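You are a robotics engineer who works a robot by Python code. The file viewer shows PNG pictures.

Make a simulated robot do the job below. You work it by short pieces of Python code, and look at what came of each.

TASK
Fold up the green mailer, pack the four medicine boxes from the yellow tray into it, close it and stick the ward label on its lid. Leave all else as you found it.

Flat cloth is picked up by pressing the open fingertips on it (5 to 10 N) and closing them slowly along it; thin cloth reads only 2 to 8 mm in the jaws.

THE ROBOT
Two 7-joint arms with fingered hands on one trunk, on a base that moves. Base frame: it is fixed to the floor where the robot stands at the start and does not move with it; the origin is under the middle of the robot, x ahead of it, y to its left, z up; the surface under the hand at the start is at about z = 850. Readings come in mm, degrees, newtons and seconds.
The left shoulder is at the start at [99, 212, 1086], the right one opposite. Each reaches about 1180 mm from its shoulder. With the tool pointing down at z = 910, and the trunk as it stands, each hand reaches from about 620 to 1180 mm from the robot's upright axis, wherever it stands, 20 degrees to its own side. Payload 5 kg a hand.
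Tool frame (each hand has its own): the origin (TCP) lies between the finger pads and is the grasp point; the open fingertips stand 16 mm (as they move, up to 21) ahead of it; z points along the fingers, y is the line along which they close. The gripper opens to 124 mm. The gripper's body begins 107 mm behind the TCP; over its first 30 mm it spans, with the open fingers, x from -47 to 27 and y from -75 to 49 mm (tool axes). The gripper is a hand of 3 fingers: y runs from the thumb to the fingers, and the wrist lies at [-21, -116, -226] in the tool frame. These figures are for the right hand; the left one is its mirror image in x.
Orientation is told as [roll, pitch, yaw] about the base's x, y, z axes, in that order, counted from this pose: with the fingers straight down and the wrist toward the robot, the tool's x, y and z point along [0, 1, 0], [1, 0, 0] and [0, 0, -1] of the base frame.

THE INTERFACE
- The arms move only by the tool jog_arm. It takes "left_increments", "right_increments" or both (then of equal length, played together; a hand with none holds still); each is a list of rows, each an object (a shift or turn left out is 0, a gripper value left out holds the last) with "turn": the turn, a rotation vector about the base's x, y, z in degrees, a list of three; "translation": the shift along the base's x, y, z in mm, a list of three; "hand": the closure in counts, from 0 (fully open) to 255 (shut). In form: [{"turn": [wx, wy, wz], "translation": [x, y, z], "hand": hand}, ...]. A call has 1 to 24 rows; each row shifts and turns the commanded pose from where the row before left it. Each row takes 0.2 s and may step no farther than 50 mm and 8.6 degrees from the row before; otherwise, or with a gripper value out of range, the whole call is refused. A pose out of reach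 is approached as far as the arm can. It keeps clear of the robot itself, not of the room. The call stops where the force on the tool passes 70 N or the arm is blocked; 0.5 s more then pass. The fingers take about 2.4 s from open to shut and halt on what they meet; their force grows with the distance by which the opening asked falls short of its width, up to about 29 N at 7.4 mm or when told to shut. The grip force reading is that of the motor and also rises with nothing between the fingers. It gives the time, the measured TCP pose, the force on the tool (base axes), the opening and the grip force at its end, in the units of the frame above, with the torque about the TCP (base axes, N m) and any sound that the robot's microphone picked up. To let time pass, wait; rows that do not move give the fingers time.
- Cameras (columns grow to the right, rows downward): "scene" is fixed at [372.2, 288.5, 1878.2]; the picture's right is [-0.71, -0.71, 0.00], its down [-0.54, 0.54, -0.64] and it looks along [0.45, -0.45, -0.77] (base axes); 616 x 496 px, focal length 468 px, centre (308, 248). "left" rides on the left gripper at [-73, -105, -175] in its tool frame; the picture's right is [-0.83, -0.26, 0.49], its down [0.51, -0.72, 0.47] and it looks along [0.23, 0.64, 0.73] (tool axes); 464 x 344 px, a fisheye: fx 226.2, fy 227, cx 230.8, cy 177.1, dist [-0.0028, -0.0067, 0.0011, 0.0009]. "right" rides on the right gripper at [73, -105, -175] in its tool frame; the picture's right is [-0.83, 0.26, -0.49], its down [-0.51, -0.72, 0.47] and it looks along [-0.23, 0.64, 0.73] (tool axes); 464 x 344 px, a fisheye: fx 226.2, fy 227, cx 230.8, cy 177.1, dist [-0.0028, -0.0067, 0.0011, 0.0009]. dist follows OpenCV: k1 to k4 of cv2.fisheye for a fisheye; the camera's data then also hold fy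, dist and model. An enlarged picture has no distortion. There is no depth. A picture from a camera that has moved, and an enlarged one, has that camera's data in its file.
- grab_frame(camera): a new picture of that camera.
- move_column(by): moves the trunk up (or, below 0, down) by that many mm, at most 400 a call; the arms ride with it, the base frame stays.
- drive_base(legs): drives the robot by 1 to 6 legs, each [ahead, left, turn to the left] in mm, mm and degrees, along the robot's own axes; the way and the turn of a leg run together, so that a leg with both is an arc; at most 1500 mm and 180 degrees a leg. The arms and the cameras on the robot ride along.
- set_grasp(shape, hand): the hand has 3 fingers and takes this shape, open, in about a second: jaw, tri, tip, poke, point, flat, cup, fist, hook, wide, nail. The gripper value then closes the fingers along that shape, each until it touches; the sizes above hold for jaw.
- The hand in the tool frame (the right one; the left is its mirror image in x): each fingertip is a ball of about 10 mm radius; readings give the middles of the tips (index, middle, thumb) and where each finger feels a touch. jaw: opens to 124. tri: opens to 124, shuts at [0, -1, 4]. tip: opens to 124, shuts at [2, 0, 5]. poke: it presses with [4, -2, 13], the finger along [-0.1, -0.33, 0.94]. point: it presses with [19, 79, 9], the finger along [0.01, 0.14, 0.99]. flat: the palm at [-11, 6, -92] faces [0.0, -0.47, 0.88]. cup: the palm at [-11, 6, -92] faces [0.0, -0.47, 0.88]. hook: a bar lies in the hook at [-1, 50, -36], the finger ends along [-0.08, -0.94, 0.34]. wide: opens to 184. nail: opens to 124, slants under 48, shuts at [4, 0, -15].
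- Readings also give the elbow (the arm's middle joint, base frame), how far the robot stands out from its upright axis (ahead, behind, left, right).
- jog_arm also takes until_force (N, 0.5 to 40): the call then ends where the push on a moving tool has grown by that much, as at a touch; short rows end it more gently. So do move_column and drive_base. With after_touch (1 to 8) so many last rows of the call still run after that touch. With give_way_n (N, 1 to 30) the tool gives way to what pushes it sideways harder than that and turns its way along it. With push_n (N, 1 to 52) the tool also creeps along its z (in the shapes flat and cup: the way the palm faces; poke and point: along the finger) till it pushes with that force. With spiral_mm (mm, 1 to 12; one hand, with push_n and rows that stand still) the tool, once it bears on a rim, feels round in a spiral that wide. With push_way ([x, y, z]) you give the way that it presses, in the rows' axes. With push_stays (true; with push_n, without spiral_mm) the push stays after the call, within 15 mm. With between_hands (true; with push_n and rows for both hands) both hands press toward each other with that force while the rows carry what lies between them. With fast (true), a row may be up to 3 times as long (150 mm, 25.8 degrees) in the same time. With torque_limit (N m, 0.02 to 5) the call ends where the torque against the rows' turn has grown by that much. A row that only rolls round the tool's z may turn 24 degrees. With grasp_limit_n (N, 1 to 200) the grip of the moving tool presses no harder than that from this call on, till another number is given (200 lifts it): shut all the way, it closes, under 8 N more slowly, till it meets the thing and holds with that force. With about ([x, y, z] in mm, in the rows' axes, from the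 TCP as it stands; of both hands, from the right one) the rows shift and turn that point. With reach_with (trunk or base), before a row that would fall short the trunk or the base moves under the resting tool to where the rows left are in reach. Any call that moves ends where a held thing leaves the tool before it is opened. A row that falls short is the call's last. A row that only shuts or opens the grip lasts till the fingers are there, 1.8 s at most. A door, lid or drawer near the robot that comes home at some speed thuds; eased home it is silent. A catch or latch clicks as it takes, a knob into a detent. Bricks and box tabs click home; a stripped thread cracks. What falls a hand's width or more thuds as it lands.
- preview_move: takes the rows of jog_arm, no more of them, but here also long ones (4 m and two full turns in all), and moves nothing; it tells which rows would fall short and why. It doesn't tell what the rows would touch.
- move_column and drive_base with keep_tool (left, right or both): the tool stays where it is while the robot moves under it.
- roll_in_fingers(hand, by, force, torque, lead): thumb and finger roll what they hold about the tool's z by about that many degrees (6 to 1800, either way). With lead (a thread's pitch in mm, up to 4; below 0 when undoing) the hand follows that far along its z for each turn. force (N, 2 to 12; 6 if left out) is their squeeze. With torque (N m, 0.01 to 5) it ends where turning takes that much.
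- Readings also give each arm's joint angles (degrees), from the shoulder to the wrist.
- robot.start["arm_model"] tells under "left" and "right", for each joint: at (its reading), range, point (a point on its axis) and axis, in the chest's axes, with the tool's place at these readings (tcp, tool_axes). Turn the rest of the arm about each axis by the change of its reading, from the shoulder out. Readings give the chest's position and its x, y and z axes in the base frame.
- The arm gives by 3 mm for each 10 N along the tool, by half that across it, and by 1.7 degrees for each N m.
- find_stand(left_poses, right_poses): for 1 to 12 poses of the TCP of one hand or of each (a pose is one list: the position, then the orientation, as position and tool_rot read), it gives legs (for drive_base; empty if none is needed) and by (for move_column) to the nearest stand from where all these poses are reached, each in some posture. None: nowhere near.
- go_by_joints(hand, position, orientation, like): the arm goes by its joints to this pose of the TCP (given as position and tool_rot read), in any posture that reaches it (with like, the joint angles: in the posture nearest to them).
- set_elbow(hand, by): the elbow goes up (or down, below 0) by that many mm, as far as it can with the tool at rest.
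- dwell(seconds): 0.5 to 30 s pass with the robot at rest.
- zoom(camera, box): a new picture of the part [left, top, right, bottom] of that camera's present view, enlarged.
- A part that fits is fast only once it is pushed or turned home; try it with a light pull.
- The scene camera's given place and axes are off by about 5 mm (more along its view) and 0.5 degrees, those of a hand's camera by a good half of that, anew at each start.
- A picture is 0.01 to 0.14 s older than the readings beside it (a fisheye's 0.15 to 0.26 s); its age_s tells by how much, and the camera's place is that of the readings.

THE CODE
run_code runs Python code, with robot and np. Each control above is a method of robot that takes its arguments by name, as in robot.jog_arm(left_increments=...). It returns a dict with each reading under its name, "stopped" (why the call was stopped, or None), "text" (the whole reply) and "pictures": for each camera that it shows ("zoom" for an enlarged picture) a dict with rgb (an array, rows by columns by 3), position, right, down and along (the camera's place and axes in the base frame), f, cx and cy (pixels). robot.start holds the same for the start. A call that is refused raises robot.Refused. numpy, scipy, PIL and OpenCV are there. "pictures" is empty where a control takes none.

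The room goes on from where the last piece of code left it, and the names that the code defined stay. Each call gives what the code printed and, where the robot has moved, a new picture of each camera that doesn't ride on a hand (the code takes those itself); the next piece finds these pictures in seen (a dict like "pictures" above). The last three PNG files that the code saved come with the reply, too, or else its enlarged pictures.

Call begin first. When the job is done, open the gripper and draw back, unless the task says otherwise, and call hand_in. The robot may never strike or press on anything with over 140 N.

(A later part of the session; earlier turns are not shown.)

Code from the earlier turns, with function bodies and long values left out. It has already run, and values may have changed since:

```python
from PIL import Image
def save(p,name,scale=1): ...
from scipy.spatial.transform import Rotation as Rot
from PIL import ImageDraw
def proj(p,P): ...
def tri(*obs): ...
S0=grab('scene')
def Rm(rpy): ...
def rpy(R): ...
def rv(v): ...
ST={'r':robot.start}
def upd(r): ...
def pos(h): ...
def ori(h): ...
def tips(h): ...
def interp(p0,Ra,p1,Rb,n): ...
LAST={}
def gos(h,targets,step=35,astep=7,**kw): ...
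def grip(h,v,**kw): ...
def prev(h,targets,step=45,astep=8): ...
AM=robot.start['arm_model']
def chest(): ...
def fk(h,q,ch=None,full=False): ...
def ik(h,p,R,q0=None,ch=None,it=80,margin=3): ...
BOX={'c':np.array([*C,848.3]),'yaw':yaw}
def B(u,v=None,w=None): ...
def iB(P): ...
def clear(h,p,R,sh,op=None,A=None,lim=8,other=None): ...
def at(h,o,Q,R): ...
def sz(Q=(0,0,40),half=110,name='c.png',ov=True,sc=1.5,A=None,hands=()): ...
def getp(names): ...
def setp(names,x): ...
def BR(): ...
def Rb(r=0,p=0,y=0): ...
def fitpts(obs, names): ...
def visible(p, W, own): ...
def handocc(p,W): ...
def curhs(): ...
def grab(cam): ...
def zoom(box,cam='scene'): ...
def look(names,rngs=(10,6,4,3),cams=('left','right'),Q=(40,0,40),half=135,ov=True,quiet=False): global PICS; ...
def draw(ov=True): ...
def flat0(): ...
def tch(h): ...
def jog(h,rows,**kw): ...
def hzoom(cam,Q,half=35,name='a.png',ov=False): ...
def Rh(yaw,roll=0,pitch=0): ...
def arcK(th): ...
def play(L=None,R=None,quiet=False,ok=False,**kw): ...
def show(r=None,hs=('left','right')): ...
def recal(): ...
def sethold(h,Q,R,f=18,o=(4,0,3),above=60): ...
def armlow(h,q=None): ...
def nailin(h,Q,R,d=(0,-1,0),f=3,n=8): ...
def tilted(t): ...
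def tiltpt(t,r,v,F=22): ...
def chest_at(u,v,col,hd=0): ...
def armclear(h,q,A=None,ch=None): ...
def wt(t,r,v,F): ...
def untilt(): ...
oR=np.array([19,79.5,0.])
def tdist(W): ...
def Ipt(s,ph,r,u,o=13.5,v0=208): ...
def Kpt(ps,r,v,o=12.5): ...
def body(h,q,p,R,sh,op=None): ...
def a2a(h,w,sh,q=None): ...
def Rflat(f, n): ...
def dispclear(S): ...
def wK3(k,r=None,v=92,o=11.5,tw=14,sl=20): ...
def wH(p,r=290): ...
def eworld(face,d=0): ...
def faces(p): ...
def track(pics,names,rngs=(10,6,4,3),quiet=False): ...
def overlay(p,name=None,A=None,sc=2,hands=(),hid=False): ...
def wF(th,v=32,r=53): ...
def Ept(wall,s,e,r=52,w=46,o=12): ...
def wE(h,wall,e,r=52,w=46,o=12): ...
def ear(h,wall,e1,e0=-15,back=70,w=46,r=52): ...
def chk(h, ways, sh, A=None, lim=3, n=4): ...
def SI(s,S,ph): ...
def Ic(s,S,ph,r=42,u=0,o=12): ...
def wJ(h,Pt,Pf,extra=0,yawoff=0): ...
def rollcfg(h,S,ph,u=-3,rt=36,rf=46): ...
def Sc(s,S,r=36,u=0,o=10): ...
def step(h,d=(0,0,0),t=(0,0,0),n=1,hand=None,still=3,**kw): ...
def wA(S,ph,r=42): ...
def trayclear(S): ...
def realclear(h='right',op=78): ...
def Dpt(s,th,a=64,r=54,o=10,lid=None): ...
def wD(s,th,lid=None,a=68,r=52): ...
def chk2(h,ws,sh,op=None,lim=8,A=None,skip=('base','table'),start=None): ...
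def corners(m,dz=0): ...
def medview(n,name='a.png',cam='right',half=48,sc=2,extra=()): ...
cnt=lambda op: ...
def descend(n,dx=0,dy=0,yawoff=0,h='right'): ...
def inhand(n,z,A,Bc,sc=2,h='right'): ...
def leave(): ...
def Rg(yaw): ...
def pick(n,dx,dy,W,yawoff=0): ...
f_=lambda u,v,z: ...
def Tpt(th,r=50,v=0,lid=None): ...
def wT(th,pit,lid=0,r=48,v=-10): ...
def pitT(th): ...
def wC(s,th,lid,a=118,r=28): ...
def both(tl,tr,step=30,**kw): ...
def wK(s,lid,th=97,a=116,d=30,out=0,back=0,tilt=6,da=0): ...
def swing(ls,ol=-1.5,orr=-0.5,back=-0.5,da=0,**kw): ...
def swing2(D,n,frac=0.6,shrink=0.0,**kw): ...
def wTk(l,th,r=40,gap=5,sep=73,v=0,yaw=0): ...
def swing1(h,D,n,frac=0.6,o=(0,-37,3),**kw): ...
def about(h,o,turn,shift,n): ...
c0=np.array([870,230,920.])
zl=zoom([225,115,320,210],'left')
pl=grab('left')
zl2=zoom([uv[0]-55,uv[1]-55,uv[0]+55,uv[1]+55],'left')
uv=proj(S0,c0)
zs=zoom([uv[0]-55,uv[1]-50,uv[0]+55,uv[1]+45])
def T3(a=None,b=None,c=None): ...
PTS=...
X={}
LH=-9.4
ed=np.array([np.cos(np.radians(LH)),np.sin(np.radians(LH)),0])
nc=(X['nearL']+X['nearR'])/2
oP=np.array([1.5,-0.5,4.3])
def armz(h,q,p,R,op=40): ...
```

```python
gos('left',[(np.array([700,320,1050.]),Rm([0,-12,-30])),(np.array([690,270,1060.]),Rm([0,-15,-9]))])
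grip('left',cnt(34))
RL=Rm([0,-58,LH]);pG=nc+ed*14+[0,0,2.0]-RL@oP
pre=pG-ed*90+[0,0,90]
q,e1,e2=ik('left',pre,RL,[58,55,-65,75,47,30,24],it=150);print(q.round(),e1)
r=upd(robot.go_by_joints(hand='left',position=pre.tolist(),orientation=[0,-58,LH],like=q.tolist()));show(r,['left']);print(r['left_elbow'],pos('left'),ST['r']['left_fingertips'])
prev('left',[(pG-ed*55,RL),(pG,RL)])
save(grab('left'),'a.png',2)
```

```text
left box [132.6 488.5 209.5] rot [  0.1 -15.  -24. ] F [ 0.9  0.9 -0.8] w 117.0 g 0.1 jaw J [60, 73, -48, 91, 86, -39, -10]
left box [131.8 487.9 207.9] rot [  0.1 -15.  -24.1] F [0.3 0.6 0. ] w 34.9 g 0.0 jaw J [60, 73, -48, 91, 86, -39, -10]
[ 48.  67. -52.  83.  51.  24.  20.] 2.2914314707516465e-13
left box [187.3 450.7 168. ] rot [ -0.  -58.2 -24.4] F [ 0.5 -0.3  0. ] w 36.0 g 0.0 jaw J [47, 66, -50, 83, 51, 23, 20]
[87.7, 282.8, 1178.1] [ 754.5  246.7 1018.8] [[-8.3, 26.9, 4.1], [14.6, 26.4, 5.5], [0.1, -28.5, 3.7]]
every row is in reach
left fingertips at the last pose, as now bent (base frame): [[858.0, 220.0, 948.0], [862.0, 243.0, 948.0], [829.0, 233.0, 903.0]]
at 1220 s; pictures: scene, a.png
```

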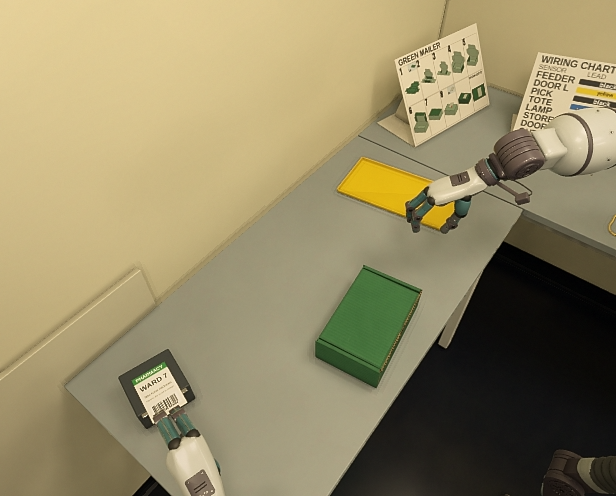

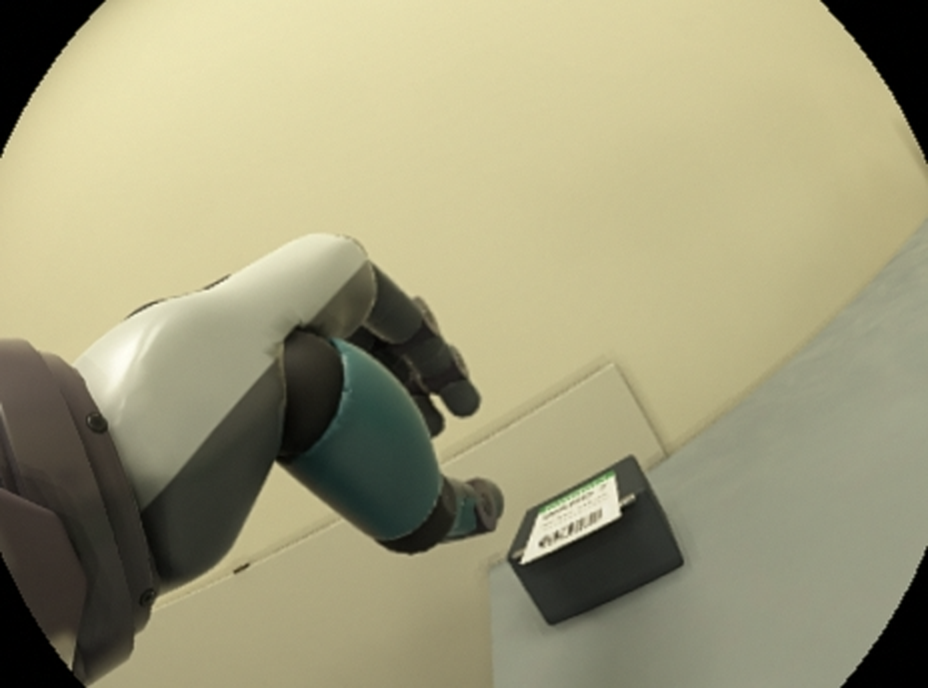

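```python
gos('left',[(pG-ed*55+[0,0,20],RL),(pG-ed*45,RL)],step=20)
print(armz('left',ST['r']['left_joint angles'],pos('left'),ori('left')),pos('left'),pG-ed*45,np.round(tips('left'),1))
def lview(name='a.png',half=60,cam='left',pts=None,ctr=None,sc=2):
    p=grab(cam);uv=proj(p,nc if ctr is None else ctr);z=zoom([max(0,uv[0]-half),max(0,uv[1]-half),min(464,uv[0]+half),min(344,uv[1]+half)],cam)
    I=Image.fromarray(z['rgb']).resize((int(z['rgb'].shape[1]*sc),int(z['rgb'].shape[0]*sc)),Image.LANCZOS);d=ImageDraw.Draw(I)
    for P_ in (pts if pts is not None else []):
        q=(proj(z,P_)+.5)*sc;d.ellipse([q[0]-4,q[1]-4,q[0]+4,q[1]+4],outline=(255,0,255))
    I.save(name);return z
z=lview(pts=list(X.values()))
```

```text
left box [227.2 430.6  77.1] rot [  0.2 -57.9 -25. ] F [-0.6  0.3  0.4] w 36.0 g 0.1 jaw J [51, 56, -57, 68, 42, 30, 24]
(31, 67) [798.2 237.7 927.9] [797.8 239.  928.5] [[814.3 226.5 948.5]
 [819.1 248.9 947.4]
 [786.4 239.9 901.8]]
at 1222 s; pictures: scene, a.png
```

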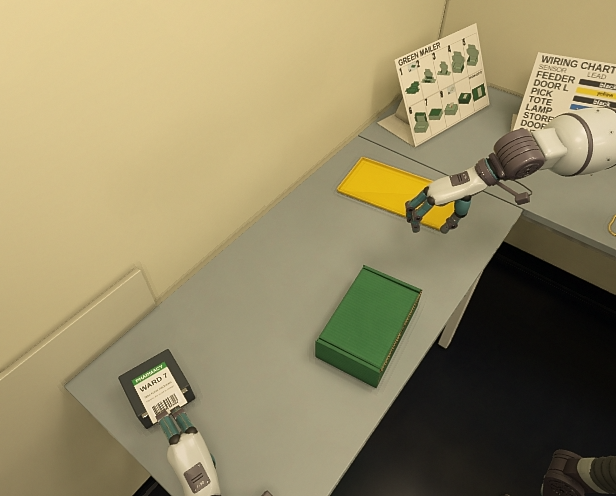

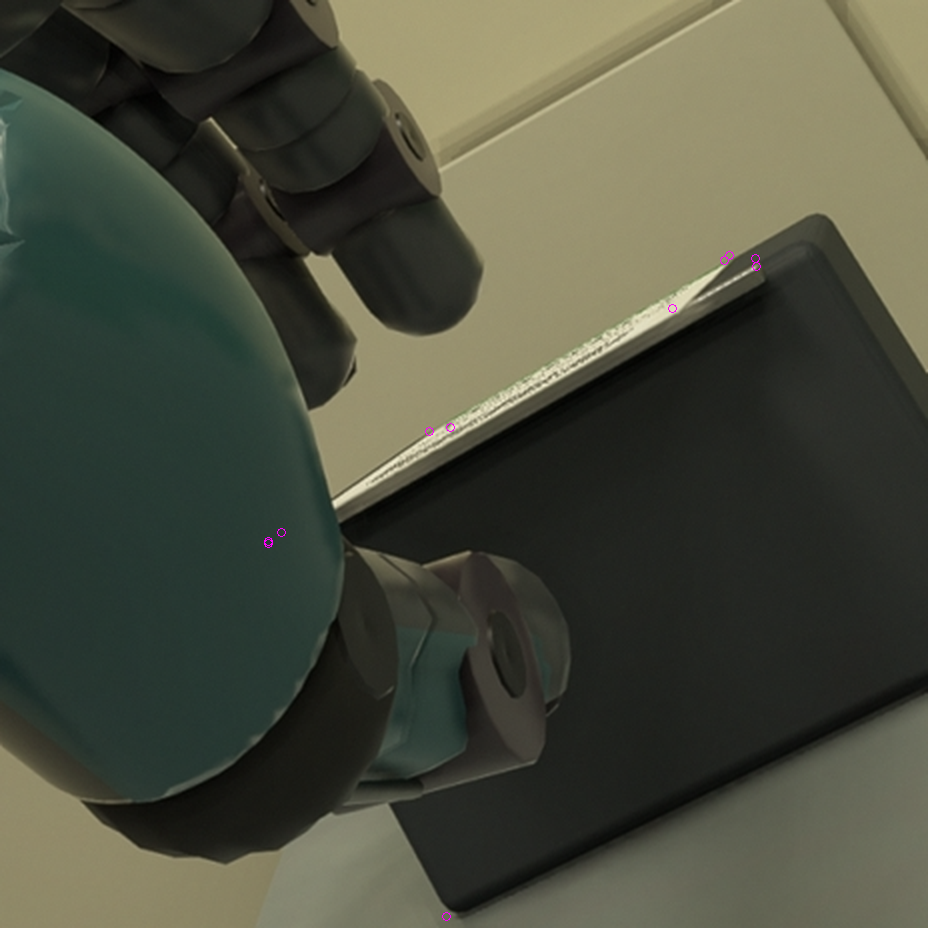

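```python
pG2=pG+np.array([0,-0.5,-0.5])
gos('left',[(pG2,RL)],step=10);print(np.round(tips('left'),1))
z=lview('a.png',half=70)
r=upd(robot.jog_arm(left_increments=[{'hand':cnt(12)}],grasp_limit_n=10));show(r,['left'])
r=upd(robot.jog_arm(left_increments=[{'hand':255}],grasp_limit_n=10));LAST['r']=r;show(r,['left']);print(r['text'][:900])
z=lview('b.png',half=70)
uv=proj(S0,c0);save(zoom([uv[0]-55,uv[1]-50,uv[0]+55,uv[1]+45]),'c.png',1.5)
```

```text
left box [267.8 414.5  77.2] rot [  0.2 -57.7 -24.2] F [-0.2  1.   0.4] w 36.0 g 0.0 jaw J [56, 51, -59, 62, 40, 29, 27]
[[857.9 221.7 948.5]
 [862.4 244.2 947.4]
 [829.7 234.7 901.9]]
left box [267.9 414.7  77.1] rot [  0.1 -57.8 -24.3] F [-0.2  0.3 -0.5] w 12.2 g 0.1 jaw J [56, 51, -59, 61, 40, 29, 27]
left box [267.3 414.6  76.8] rot [  0.2 -58.2 -24.4] F [-0.  -0.5  2.5] w 0.0 g 10.2 jaw J [55, 51, -59, 61, 40, 30, 27]
clock: 1225.7
left_position: [841.1, 232.6, 927.6]
left_tool_rot: [0.2, -58.2, -9.3]
left_ft_force: [0.1, -0.5, 2.5]
left_mean force: [-0.37, -0.08, 0.93]
left_wrist_torque: [-0.05, -0.21, -0.06]
left_width: 0.0
left_grasp_force: 10.2
left_shape: jaw
left_fingertips: [[-8.0, 8.9, 5.9], [15.7, 10.7, 4.9], [-0.5, -10.6, 3.5]]
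left_touch: [[-8.0, 2.3, 9.4], [20.3, 6.7, 12.8], [-0.4, -6.1, -6.0]]
left_joint angles: [55.4, 51.1, -58.7, 61.4, 39.6, 29.5, 27.1]
left_elbow: [193.3, 230.0, 1121.2]
right_position: [711.5, -471.7, 1040.3]
right_tool_rot: [0.1, -10.2, 44.9]
right_ft_force: [-0.2, -0.5, -0.2]
right_mean force: [-0.09, -0.06, -0.29]
right_wrist_torque: [0.02, 0.01, 0.0]
right_width: 51.8
right_grasp_force: 0.1
right_shape: jaw
right_fingertips: [[8.7, 36.0, 4.4], [-14.3, 36.5, 4.3], [-0.4, -36.9, 3.6]]
right_joint angles: [69.9, 67.2, -64.6, 120.7, 59.6, -46.2, 22.9]
right_elbow: [376
at 1226 s; pictures: scene, a.png, b.png, c.png
```

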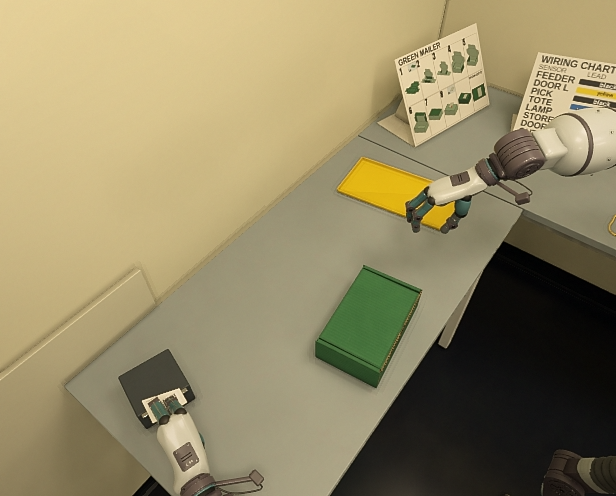

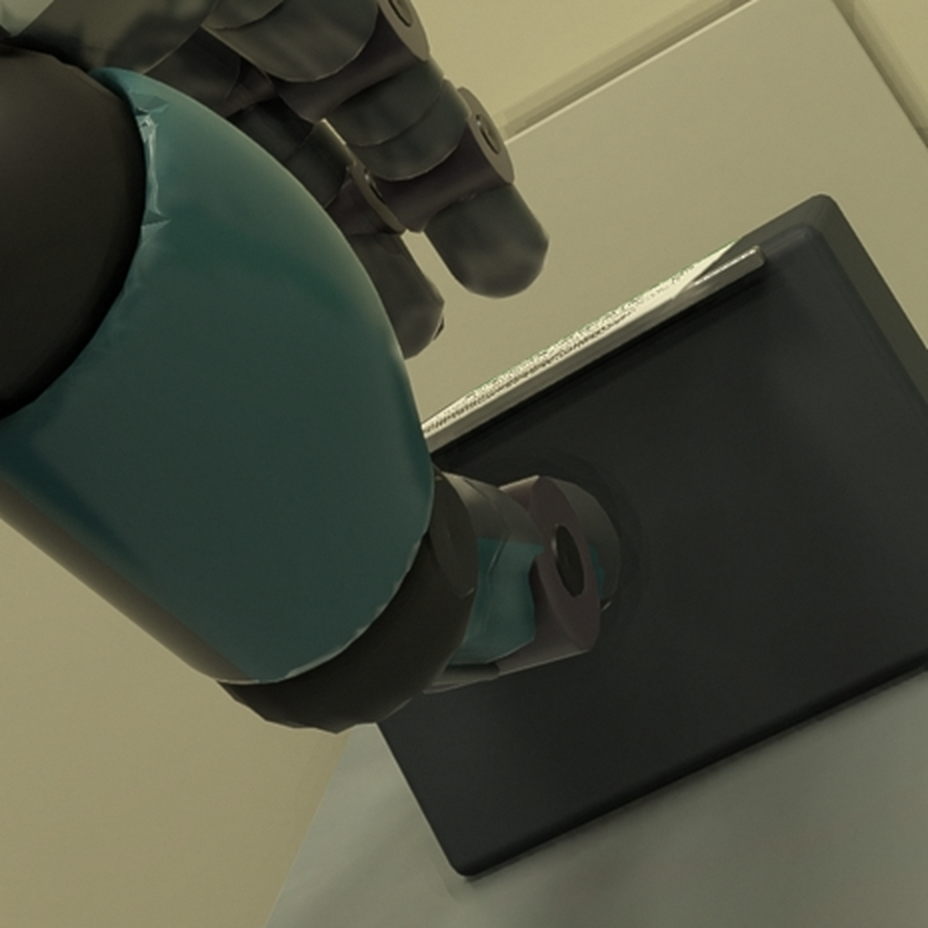

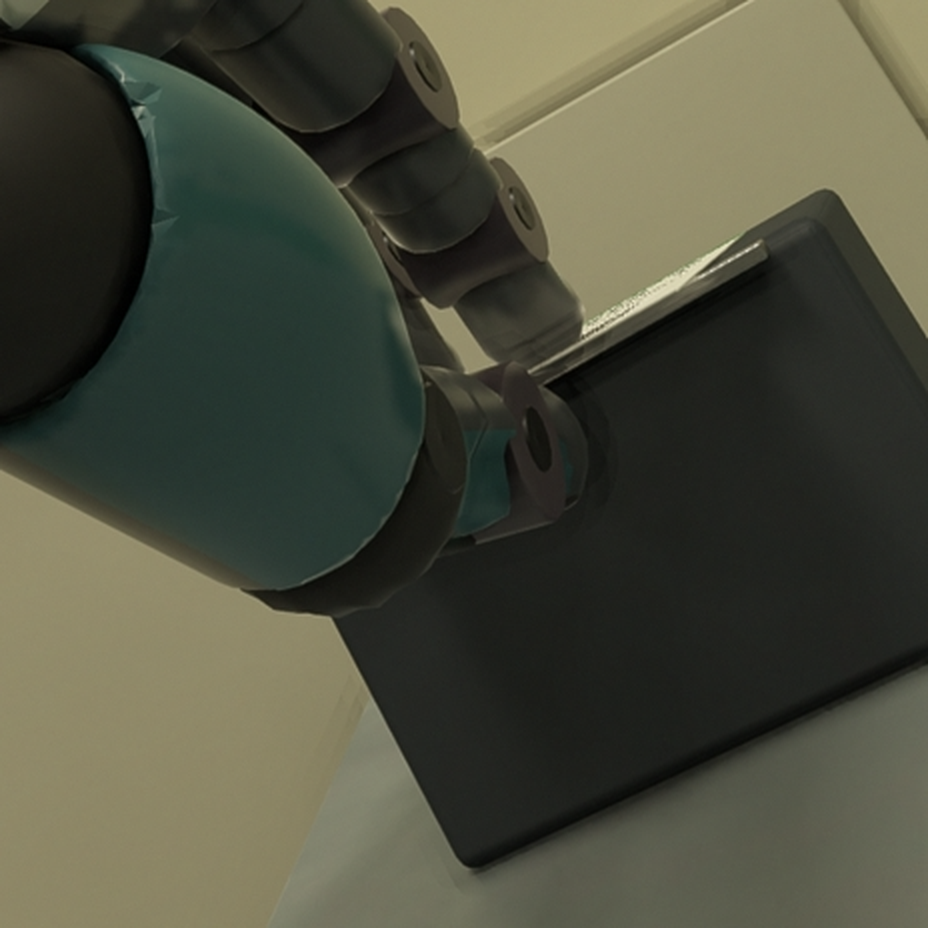

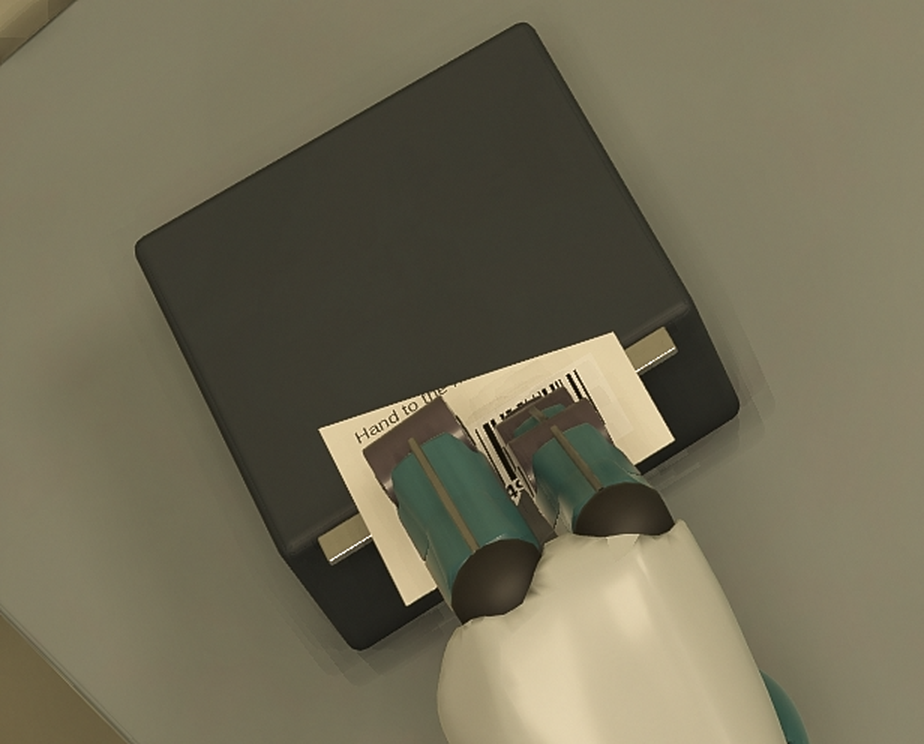

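```python
def lstep(fw,up,dp,n=4):
    p,R=pos('left'),ori('left');c=p+R@oP;ax=np.cross([0,0,1],ed);W=[]
    for i in range(1,n+1):
        t=i/n;Ri=rv(ax*dp*t)@R;W.append((c+(ed*fw+np.array([0,0,up]))*t-Ri@oP,Ri))
    r=play(L=W+[W[-1]]*2,quiet=True);print(pos('left'),'F',r.get('left_mean force'),'T',r['left_wrist_torque'],'g',r['left_grasp_force'],r.get('left_touch'),r.get('heard',''),armz('left',r['left_joint angles'],pos('left'),ori('left')));return r
lstep(0,6,-1)
uv=proj(S0,c0);save(zoom([uv[0]-55,uv[1]-50,uv[0]+55,uv[1]+45]),'a.png',1.5)
lstep(1,8,-1.5)
z=lview('b.png',half=80)
save(zoom([uv[0]-55,uv[1]-50,uv[0]+55,uv[1]+45]),'c.png',1.5)
```

```text
[840.8 230.9 933.1] F [0.59, 0.56, 2.01] T [-0.08, -0.16, -0.02] g 9.8 [[-8.6, 2.9, 9.9], [17.6, 3.2, 11.4], [-0.5, -5.1, -5.3]]  (30, 66)
[841.4 233.6 942.3] F [-0.7, 0.14, 0.65] T [-0.04, -0.08, -0.03] g 10.3 [[-7.8, 1.7, 7.3], [16.5, 1.5, 7.2], [0.3, -3.4, -2.2]]  (33, 68)
at 1228 s; pictures: scene, a.png, b.png, c.png
```

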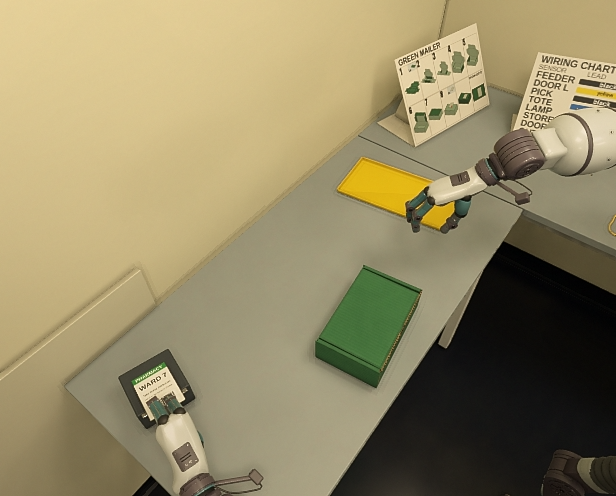

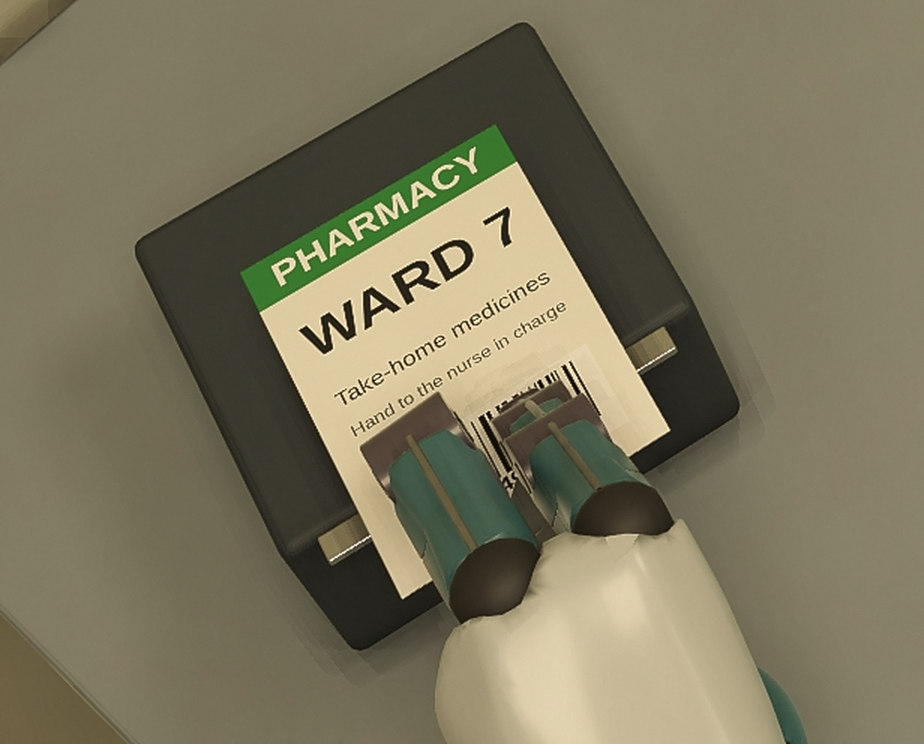

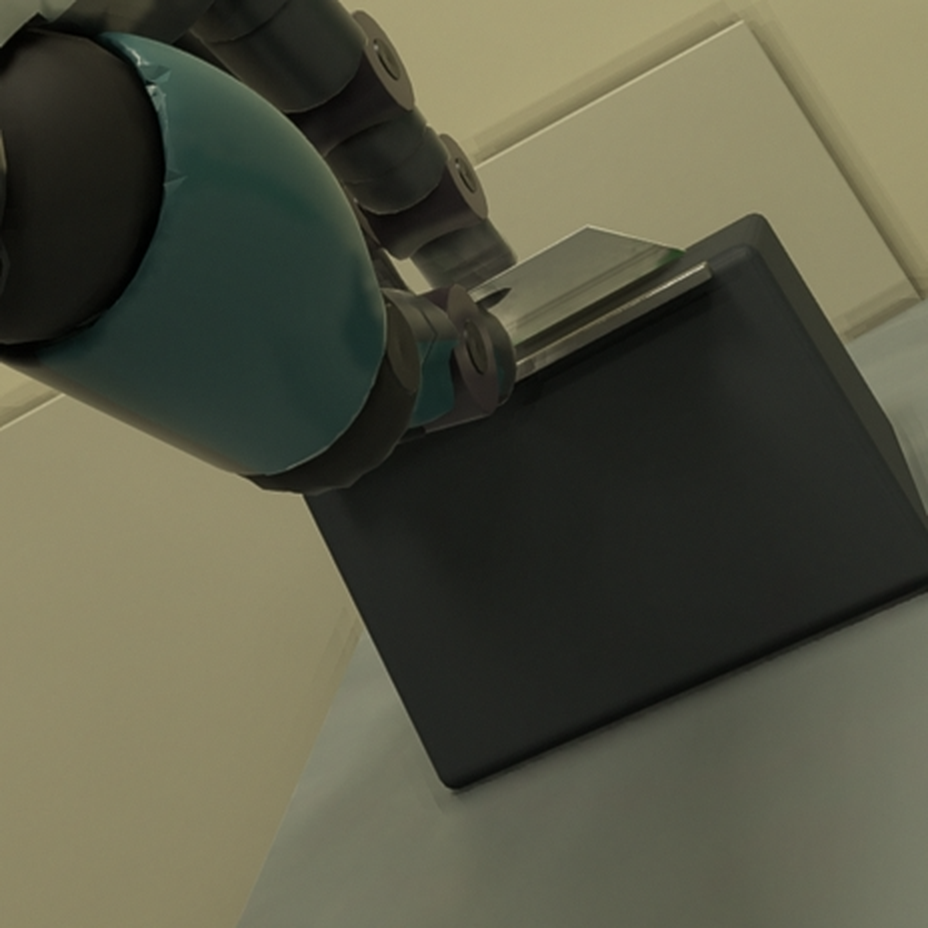

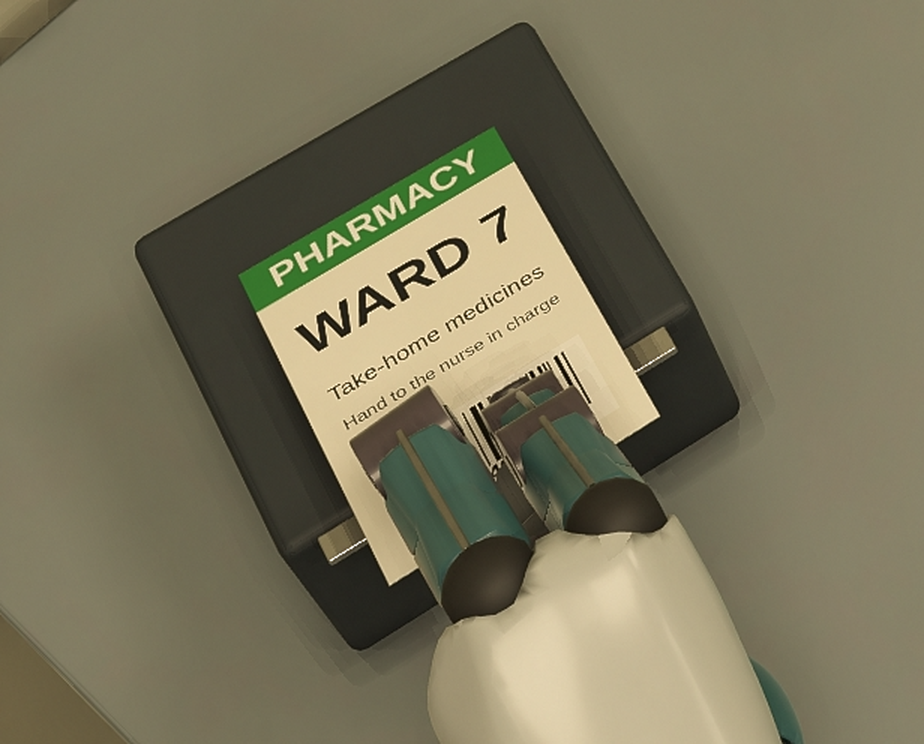

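```python
import inspect
show()
```

```text
left box [267.8 415.4  91.5] rot [ -0.9 -60.6 -23.5] F [-0.4  0.9  0.9] w 0.0 g 10.3 jaw J [55, 51, -57, 62, 40, 31, 26]
right box [ -40.8 -231.7  189.4] rot [  0.1 -10.2  29.8] F [ 0.4 -0.1  0.4] w 51.8 g 0.0 jaw J [70, 67, -65, 121, 60, -46, 23]
at 1228 s; pictures: none, as the robot has not moved
```

```python
lstep(4,12,-3)
lstep(3,12,-3)
p=grab('left');save(p,'a.png',2)
uv=proj(S0,c0);z=zoom([uv[0]-60,uv[1]-55,uv[0]+60,uv[1]+45]);save(z,'b.png',1.5)
```

```text
[846.6 232.  954.1] F [-0.12, -0.05, 0.81] T [-0.01, -0.05, -0.03] g 10.3 [[-7.9, -0.6, 7.6], [15.2, 0.9, 5.8], [0.3, -0.9, 2.8]]  (34, 68)
[847.9 231.4 966.1] F [0.03, 0.04, 0.49] T [-0.01, -0.02, 0.02] g 9.9 [[-8.2, 0.5, 5.5], [14.8, 2.0, 4.5], [0.6, -0.4, 2.7]]  (31, 65)
at 1231 s; pictures: scene, a.png, b.png
```

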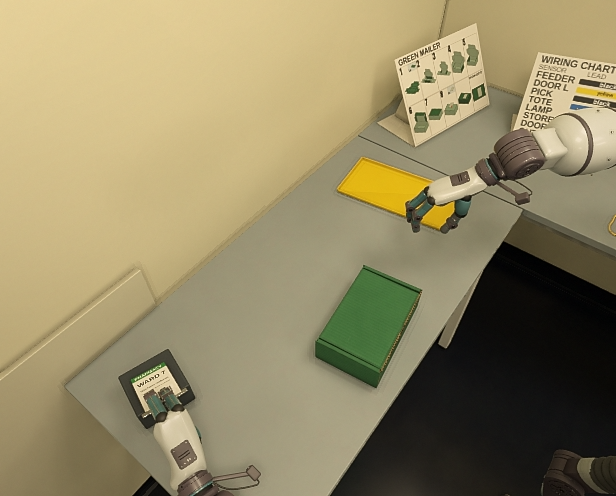

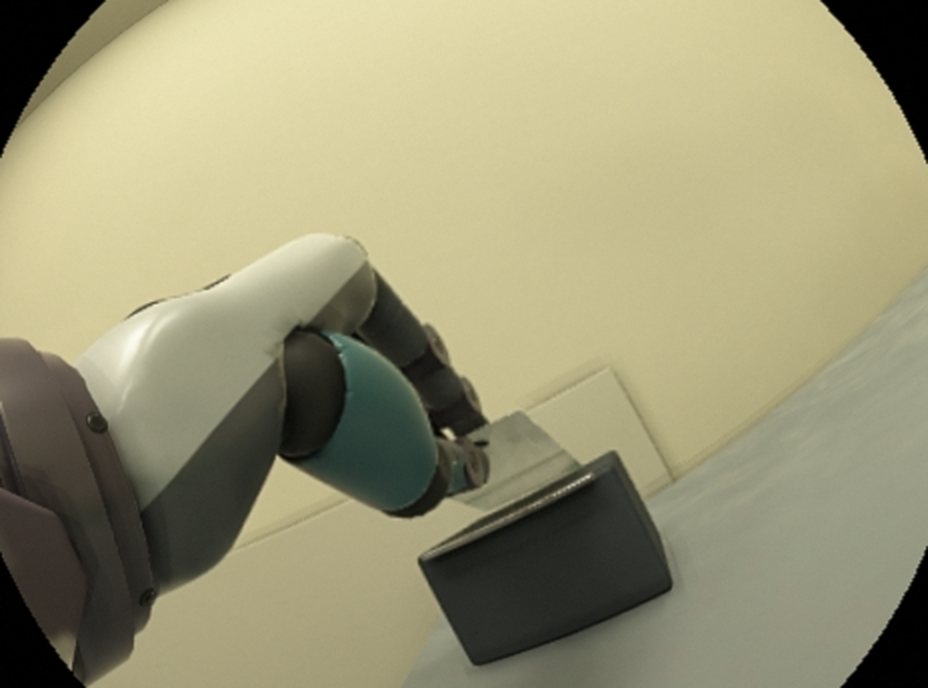

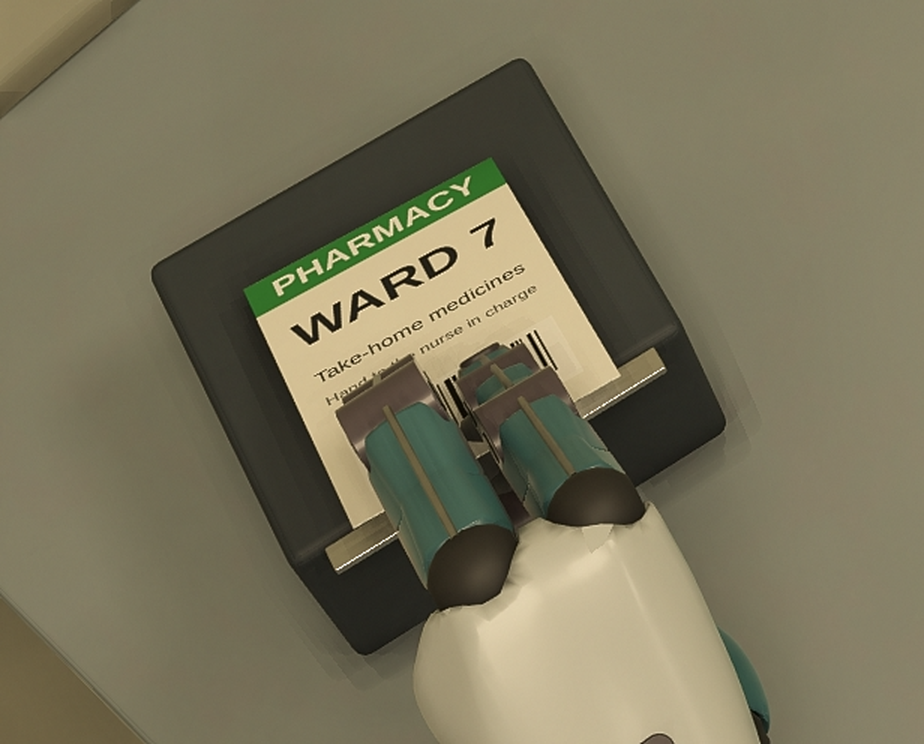

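```python
lstep(2,15,-2)
lstep(2,20,-3)
lstep(0,25,-3)
lview('a.png',70,ctr=pos('left')+ed*40-np.array([0,0,20]),sc=1.7)
uv=proj(S0,c0+np.array([0,0,60]));z=zoom([uv[0]-60,uv[1]-55,uv[0]+60,uv[1]+45]);save(z,'b.png',1.5)
show()
```

```text
[850.8 231.4 979.8] F [-0.04, 0.16, 0.11] T [-0.01, -0.01, -0.01] g 10.2 [[-8.8, 1.1, 4.9], [14.7, 1.2, 2.8], [-0.7, 0.7, 2.7]]  (36, 71)
[852.1 229.9 999. ] F [-0.25, -0.2, 0.39] T [-0.01, 0.0, 0.0] g 10.0 [[-8.1, -0.9, 4.1], [14.5, 0.4, 3.6], [-0.1, -1.1, 3.4]]  (43, 76)
[ 852.9  229.8 1024.3] F [-0.03, -0.03, -0.03] T [0.01, 0.04, 0.0] g 10.3 [[-8.0, -1.0, 4.4], [15.6, 1.1, 2.8], [-1.5, -0.5, 3.7]]  (55, 88)
left box [277.9 408.8 173.5] rot [ -0.3 -74.3 -24. ] F [ 0.5 -0.3 -0.4] w 1.0 g 10.3 jaw J [54, 50, -52, 62, 43, 40, 22]
right box [ -40.8 -231.7  189.3] rot [  0.1 -10.2  29.8] F [0.  0.1 0.6] w 51.8 g 0.1 jaw J [70, 67, -65, 121, 60, -46, 23]
at 1235 s; pictures: scene, a.png, b.png
```

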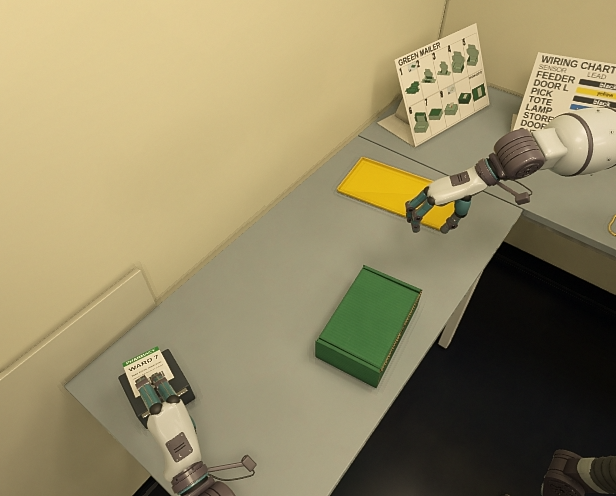

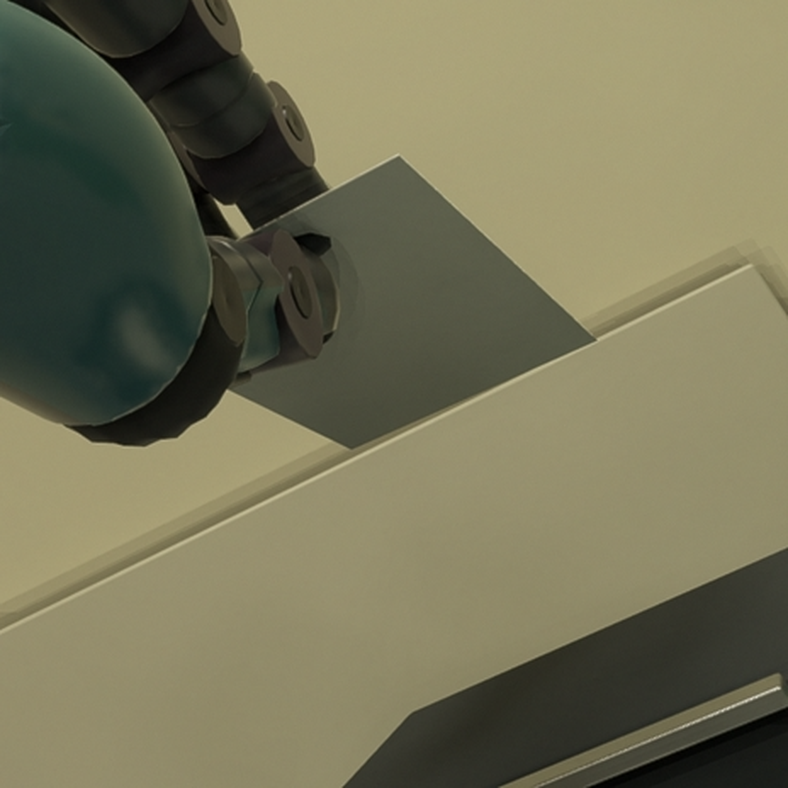

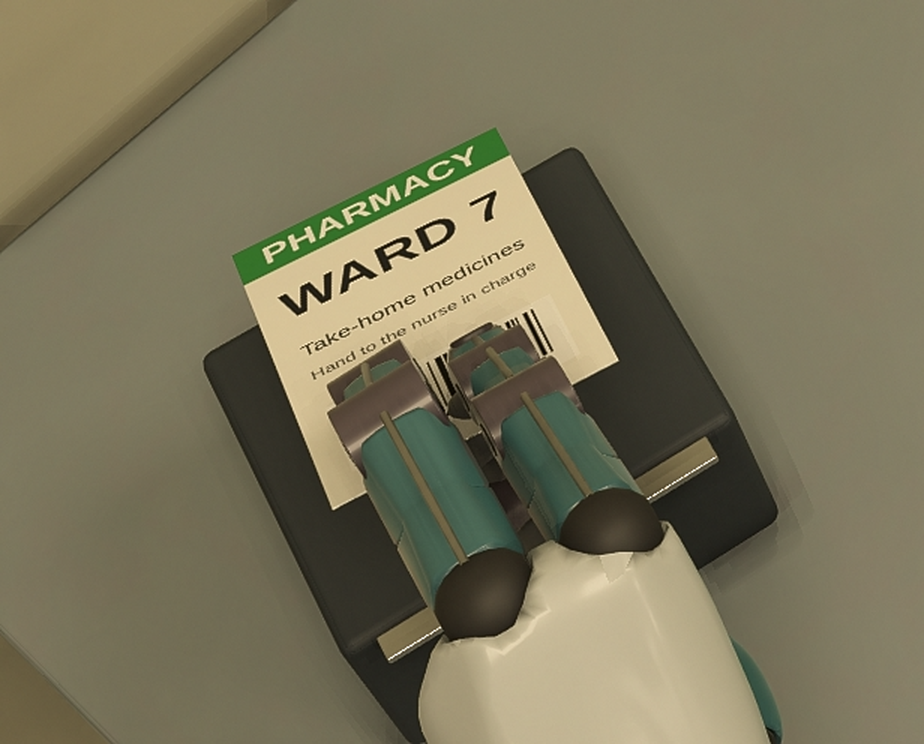

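```python
from scipy.optimize import least_squares
zs=z
zl=lview('a.png',70,ctr=pos('left')+ed*40-np.array([0,0,20]),sc=1.7)
LC=np.array([[57.15,38.1,0],[57.15,-38.1,0],[-57.15,-38.1,0],[-57.15,38.1,0]]) # FL FR NR NL
def lfit(obs,x0):
    def f(x):
        Pw=LC@Rot.from_euler('xyz',x[3:6],degrees=True).as_matrix().T+x[:3];e=[]
        for p,k,uv,sc,w in obs: e+=list((proj(p,Pw[k])-(np.array(uv)/sc-.5))*w)
        return np.array(e)
    s=least_squares(f,x0);print(s.x.round(1),f(s.x).round(1));return s.x
obs=[(zs,0,(232,255),1.5,1),(zs,1,(496,128),1.5,1),(zs,2,(619,361),1.5,1),(zs,3,(332,510),1.5,1)]
obl=[(zl,2,(399,155),1.7,1),(zl,1,(597,341),1.7,1),(zl,0,(353,449),1.7,1)]
x0=np.r_[pos('left')+ed*45+[0,0,-15],0,20,-9.4]
xs=lfit(obs,x0);xl=lfit(obl,x0);xb=lfit(obs+obl,x0)
for x in (xs,xl,xb):
    Rl=Rot.from_euler('xyz',x[3:6],degrees=True).as_matrix();Rt=ori('left')
    print('ctr in tool',Rt.T@(x[:3]-pos('left')),'axes',(Rt.T@Rl).T.round(3).tolist(),'pinch in label',Rl.T@(pos('left')+Rt@oP-x[:3]))
```

```text
[ 897.9  223.5 1007.4    3.1   19.9  -11. ] [-0.2  0.3  0.2 -0.2 -0.1  0.2  0.1 -0.2]
[ 902.2  223.6 1008.     3.    20.2  -11.2] [-0. -0.  0.  0.  0.  0.]
[ 898.   223.5 1007.3    3.1   19.8  -11.2] [-0.  -0.2  0.3 -0.6 -0.3  0.5 -0.1 -0.1  0.2 -0.3  0.8 -0.1 -1.2  0.6]
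ctr in tool [ 1.  -4.  48.3] axes [[-0.03, -0.073, 0.997], [0.997, 0.065, 0.035], [-0.067, 0.995, 0.071]] pinch in label [-44.2  -0.8   0.3]
ctr in tool [ 1.8 -2.3 52.2] axes [[-0.033, -0.079, 0.996], [0.997, 0.063, 0.038], [-0.066, 0.995, 0.077]] pinch in label [-47.9  -2.   -1.9]
ctr in tool [ 1.  -4.1 48.5] axes [[-0.032, -0.071, 0.997], [0.997, 0.064, 0.036], [-0.066, 0.995, 0.069]] pinch in label [-44.3  -0.9   0.5]
at 1235 s; pictures: a.png
```

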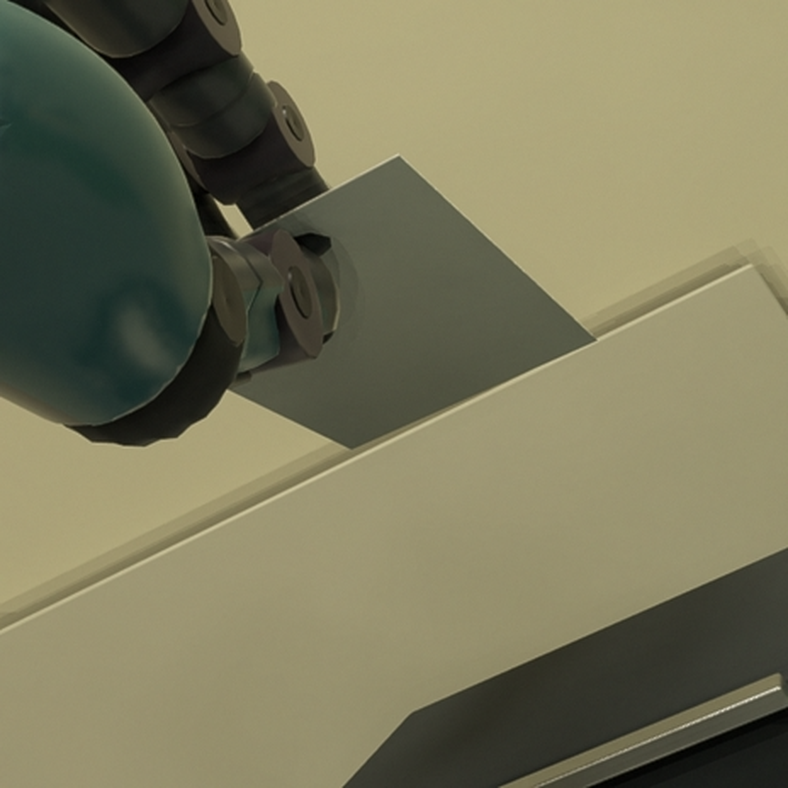

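```python
Rl=Rot.from_euler('xyz',xb[3:6],degrees=True).as_matrix();Rt=ori('left')
LT={'c':Rt.T@(xb[:3]-pos('left')),'R':Rt.T@Rl}
def lpose(slope,far=(59,0,77),yaw=0,roll=0):
    Rl=rv([0,0,BOX['yaw']+yaw])@rv([0,slope,0])@rv([roll,0,0]);c=B(far)-Rl@np.array([57.15,0,0])
    R=Rl@LT['R'].T;return c-R@LT['c'],R
print(AM['left']['range'])
r=ST['r'];print({k:r[k] for k in r if 'chest' in k or 'stands' in k or 'elbow' in k})
for s in (12,14,16,18,20):
    p,R=lpose(s);print(s,iB(p),rpy(rv([0,0,-BOX['yaw']])@R),clear('left',p,R,'jaw',0,lim=15))
```

```text
[[-66.0, 170.0], [-23.0, 147.0], [-147.0, 147.0], [2.0, 144.0], [-164.0, 164.0], [-115.0, 115.0], [-172.0, 172.0]]
{'left_elbow': [197.4, 218.3, 1112.8], 'right_elbow': [376.6, -962.9, 1240.7], 'stands out': [934.0, 260.0, 668.0, 729.0], 'chest position': [52.6, -375.7, 1354.2], 'chest axes': [[0.9544, 0.1819, -0.2366], [-0.1872, 0.9823, 0.0], [0.2324, 0.0443, 0.9716]]}
12 [-44.3  -2.5  99.7] [-22.6 -81.3  24.9] {'F:th1': 9.1, 'F:th2': -8.2, 'F:th3': 2.6, 'lid:th1': 12.8, 'lid:th2': -7.8, 'lid:th3': -5.1, 'lid:thT': 4.3, 'T:th1': 12.0, 'T:th2': -7.1, 'T:th3': 1.3}
14 [-43.4  -2.5 103.3] [-18.  -79.4  20.4] {'F:th1': 9.2, 'F:th2': -6.1, 'F:th3': 4.5, 'lid:th1': 12.9, 'lid:th2': -3.2, 'lid:th3': -0.8, 'lid:thT': 7.9, 'T:th1': 12.4, 'T:th2': -2.5, 'T:th3': 4.2}
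16 [-42.4  -2.5 106.9] [-14.8 -77.5  17.2] {'F:th1': 9.7, 'F:th2': -2.2, 'F:th3': 7.4, 'lid:th1': 13.8, 'lid:th2': 1.4, 'lid:th3': 3.4, 'lid:thT': 11.4, 'T:th1': 13.4, 'T:th2': 2.0, 'T:th3': 7.8}
18 [-41.3  -2.5 110.4] [-12.4 -75.6  14.9] {'F:th1': 11.2, 'F:th2': 2.3, 'F:th3': 10.7, 'lid:th2': 6.0, 'lid:th3': 7.7, 'lid:thT': 14.9, 'T:th2': 6.3, 'T:th3': 11.7}
20 [-40.1  -2.5 113.9] [-10.5 -73.7  13.1] {'F:th1': 13.6, 'F:th2': 7.0, 'F:th3': 14.5, 'lid:th2': 10.4, 'lid:th3': 11.9, 'T:th2': 10.8}
at 1235 s; pictures: none, as the robot has not moved
```

```python
cp,cR=chest();hd=ST['r']['robot x, y, heading'][2];fwv=rv([0,0,hd])@np.array([1,0,0]);lfv=rv([0,0,hd])@np.array([0,1,0])
pl,Rl_=lpose(20)
for back,lft in ((0,0),(100,0),(180,0),(250,0),(180,-80),(250,-80),(180,60)):
    sh=-fwv*back+lfv*lft;ch=(cp+sh,cR)
    q=np.array(ST['r']['left_joint angles'],float)
    W=interp(pos('left')+sh,ori('left'),pl+[0,0,70],Rl_,10)+[(pl,Rl_),(pl-rv([0,0,BOX['yaw']])@np.array([50,0,0]),Rl_)]
    out=[]
    for w in W:
        q,e1,e2=ik('left',w[0],w[1],q,ch=ch,it=40);out.append((np.round(q).astype(int).tolist(),round(e1,1),round(e2,1)))
    pts=fk('left',q,ch,True)[2]
    print(back,lft,out[4],out[-2],out[-1],'elbow',(rv([0,0,-hd])@(pts[3]-cp-sh)).round(),'wrist',(rv([0,0,-hd])@(pts[5]-cp-sh)).round())
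    for Rr in (Rb(0,-10,60),Rb(0,-10,80),Rb(0,-20,70)):
        pr,_=at('right',oR,(50,0,91),Rr);q,e1,e2=ik('right',pr,Rr,None,ch=ch,it=80)
        print('    R',np.round(q).astype(int),round(e1,1),round(e2,1))
for Rr in (Rb(0,-10,40),Rb(0,-10,60),Rb(0,-10,80),Rb(0,-20,70),Rb(0,0,80)):
    pr,_=at('right',oR,(50,0,91),Rr);print(clear('right',pr,Rr,'point',None,lim=12,other=('left',pl,Rl_,'jaw',10)))
```

```text
0 0 ([17, 19, -9, 105, 67, 10, -47], np.float64(0.0), np.float64(0.0)) ([10, 9, -36, 109, 76, 46, -81], np.float64(0.0), np.float64(0.0)) ([6, 12, -40, 113, 74, 49, -81], np.float64(0.0), np.float64(0.0)) elbow [ -17.  286. -477.] wrist [ 314.   -6. -439.]
    R [ 67  44 -66  98  80 -46 -22] 0.0 0.0
    R [ 67  36 -59  84  96 -62 -54] 0.0 0.0
    R [ 58  39 -54  90  97 -49 -51] 0.0 0.0
100 0 ([24, 20, -11, 98, 64, 11, -43], np.float64(0.0), np.float64(0.0)) ([21, 8, -36, 98, 80, 45, -79], np.float64(0.0), np.float64(0.0)) ([17, 10, -38, 104, 80, 48, -81], np.float64(0.0), np.float64(0.0)) elbow [  73.  273. -478.] wrist [ 414.   -6. -439.]
    R [ 70  34 -61  80  86 -51 -35] 0.0 0.0
    R [ 72  25 -55  61  97 -69 -65] 0.0 0.0
    R [ 63  28 -48  70  97 -58 -61] 0.0 0.0
180 0 ([29, 20, -14, 92, 61, 13, -39], np.float64(0.0), np.float64(0.0)) ([29, 6, -35, 88, 81, 44, -75], np.float64(0.0), np.float64(0.0)) ([25, 9, -38, 94, 83, 47, -78], np.float64(0.0), np.float64(0.0)) elbow [ 142.  261. -466.] wrist [ 494.   -6. -439.]
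    R [ 73  25 -57  61  89 -55 -46] 0.0 0.0
    R [ 81  11 -50  30  96 -74 -81] 0.0 0.0
    R [ 70  18 -43  47  97 -64 -72] 0.0 0.0
250 0 ([34, 21, -17, 86, 59, 14, -35], np.float64(0.0), np.float64(0.0)) ([37, 5, -36, 77, 80, 44, -69], np.float64(0.0), np.float64(0.0)) ([33, 7, -38, 84, 83, 46, -74], np.float64(0.0), np.float64(0.0)) elbow [ 202.  249. -447.] wrist [ 564.   -6. -439.]
    R [ 79  13 -51  36  90 -60 -61] 0.0 0.0
    R [ 89   2 -58   5 106 -76 -94] 53.9 0.3
    R [ 85   3 -43   5 103 -69 -94] 19.3 0.2
180 -80 ([29, 25, -15, 91, 62, 14, -34], np.float64(0.0), np.float64(0.0)) ([25, 8, -25, 91, 76, 35, -70], np.float64(0.0), np.float64(0.0)) ([20, 10, -27, 98, 79, 38, -74], np.float64(0.0), np.float64(0.0)) elbow [ 103.  279. -472.] wrist [ 494.   74. -439.]
    R [ 74  19 -60  60  85 -53 -41] 0.0 0.0
    R [ 81   5 -51  27  94 -71 -78] 0.0 0.0
    R [ 71  13 -46  47  95 -60 -68] 0.0 0.0
250 -80 ([34, 25, -18, 85, 59, 16, -30], np.float64(0.0), np.float64(0.0)) ([33, 7, -26, 81, 75, 36, -65], np.float64(0.0), np.float64(0.0)) ([28, 9, -28, 88, 79, 37, -70], np.float64(0.0), np.float64(0.0)) elbow [ 167.  270. -457.] wrist [ 564.   74. -439.]
    R [ 80   8 -54  34  89 -56 -58] 0.0 0.0
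    R [ 84   4 -53  23  97 -68 -81] 48.5 3.4
    R [ 85  -2 -43   5 102 -65 -91] 21.0 0.3
180 60 ([29, 17, -14, 92, 61, 12, -43], np.float64(0.0), np.float64(0.0)) ([33, 4, -42, 84, 83, 51, -76], np.float64(0.0), np.float64(0.0)) ([29, 6, -45, 90, 84, 53, -80], np.float64(0.0), np.float64(0.0)) elbow [ 173.  238. -458.] wrist [ 494.  -66. -439.]
    R [ 72  28 -54  61  91 -58 -51] 0.0 0.0
    R [ 81  14 -49  28  96 -77 -84] 0.0 0.0
    R [ 70  21 -41  45  98 -68 -75] 0.0 0.0
{'lid:ixT': 6.4, 'other:th2-ixT': 19.6}
{'lid:ixT': 6.4}
{'lid:ixT': 6.4}
{'lid:ixT': 6.4}
{'lid:ixT': 6.3}
at 1235 s; pictures: none, as the robot has not moved
```

```python
r=upd(robot.drive_base(legs=[[-110,0,0]]));LAST['r']=r;show(r);print(r['robot x, y, heading'],r['stopped'])
pl,Rl_=lpose(20)
prev('left',[(pl+[0,0,65],Rl_),(pl,Rl_)])
print(chk2('left',[(pl+[0,0,65],Rl_)],'jaw',0,lim=30,skip=('base',)))
```

```text
left box [170.7 418.3 173.3] rot [ -0.4 -74.2 -23.8] F [-0.6 -0.2 -1. ] w 1.0 g 10.7 jaw J [54, 50, -52, 62, 43, 40, 22]
right box [-149.6 -222.9  187.6] rot [  0.1 -10.2  29.8] F [0.6 0.4 0.6] w 51.8 g 0.0 jaw J [70, 67, -65, 121, 60, -46, 23]
[-64.8, -394.8, 10.7] None
every row is in reach
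left fingertips at the last pose, as now bent (base frame): [[659.0, -257.0, 972.0], [652.0, -234.0, 972.0], [652.0, -252.0, 956.0]]
{}
at 1237 s; pictures: scene
```

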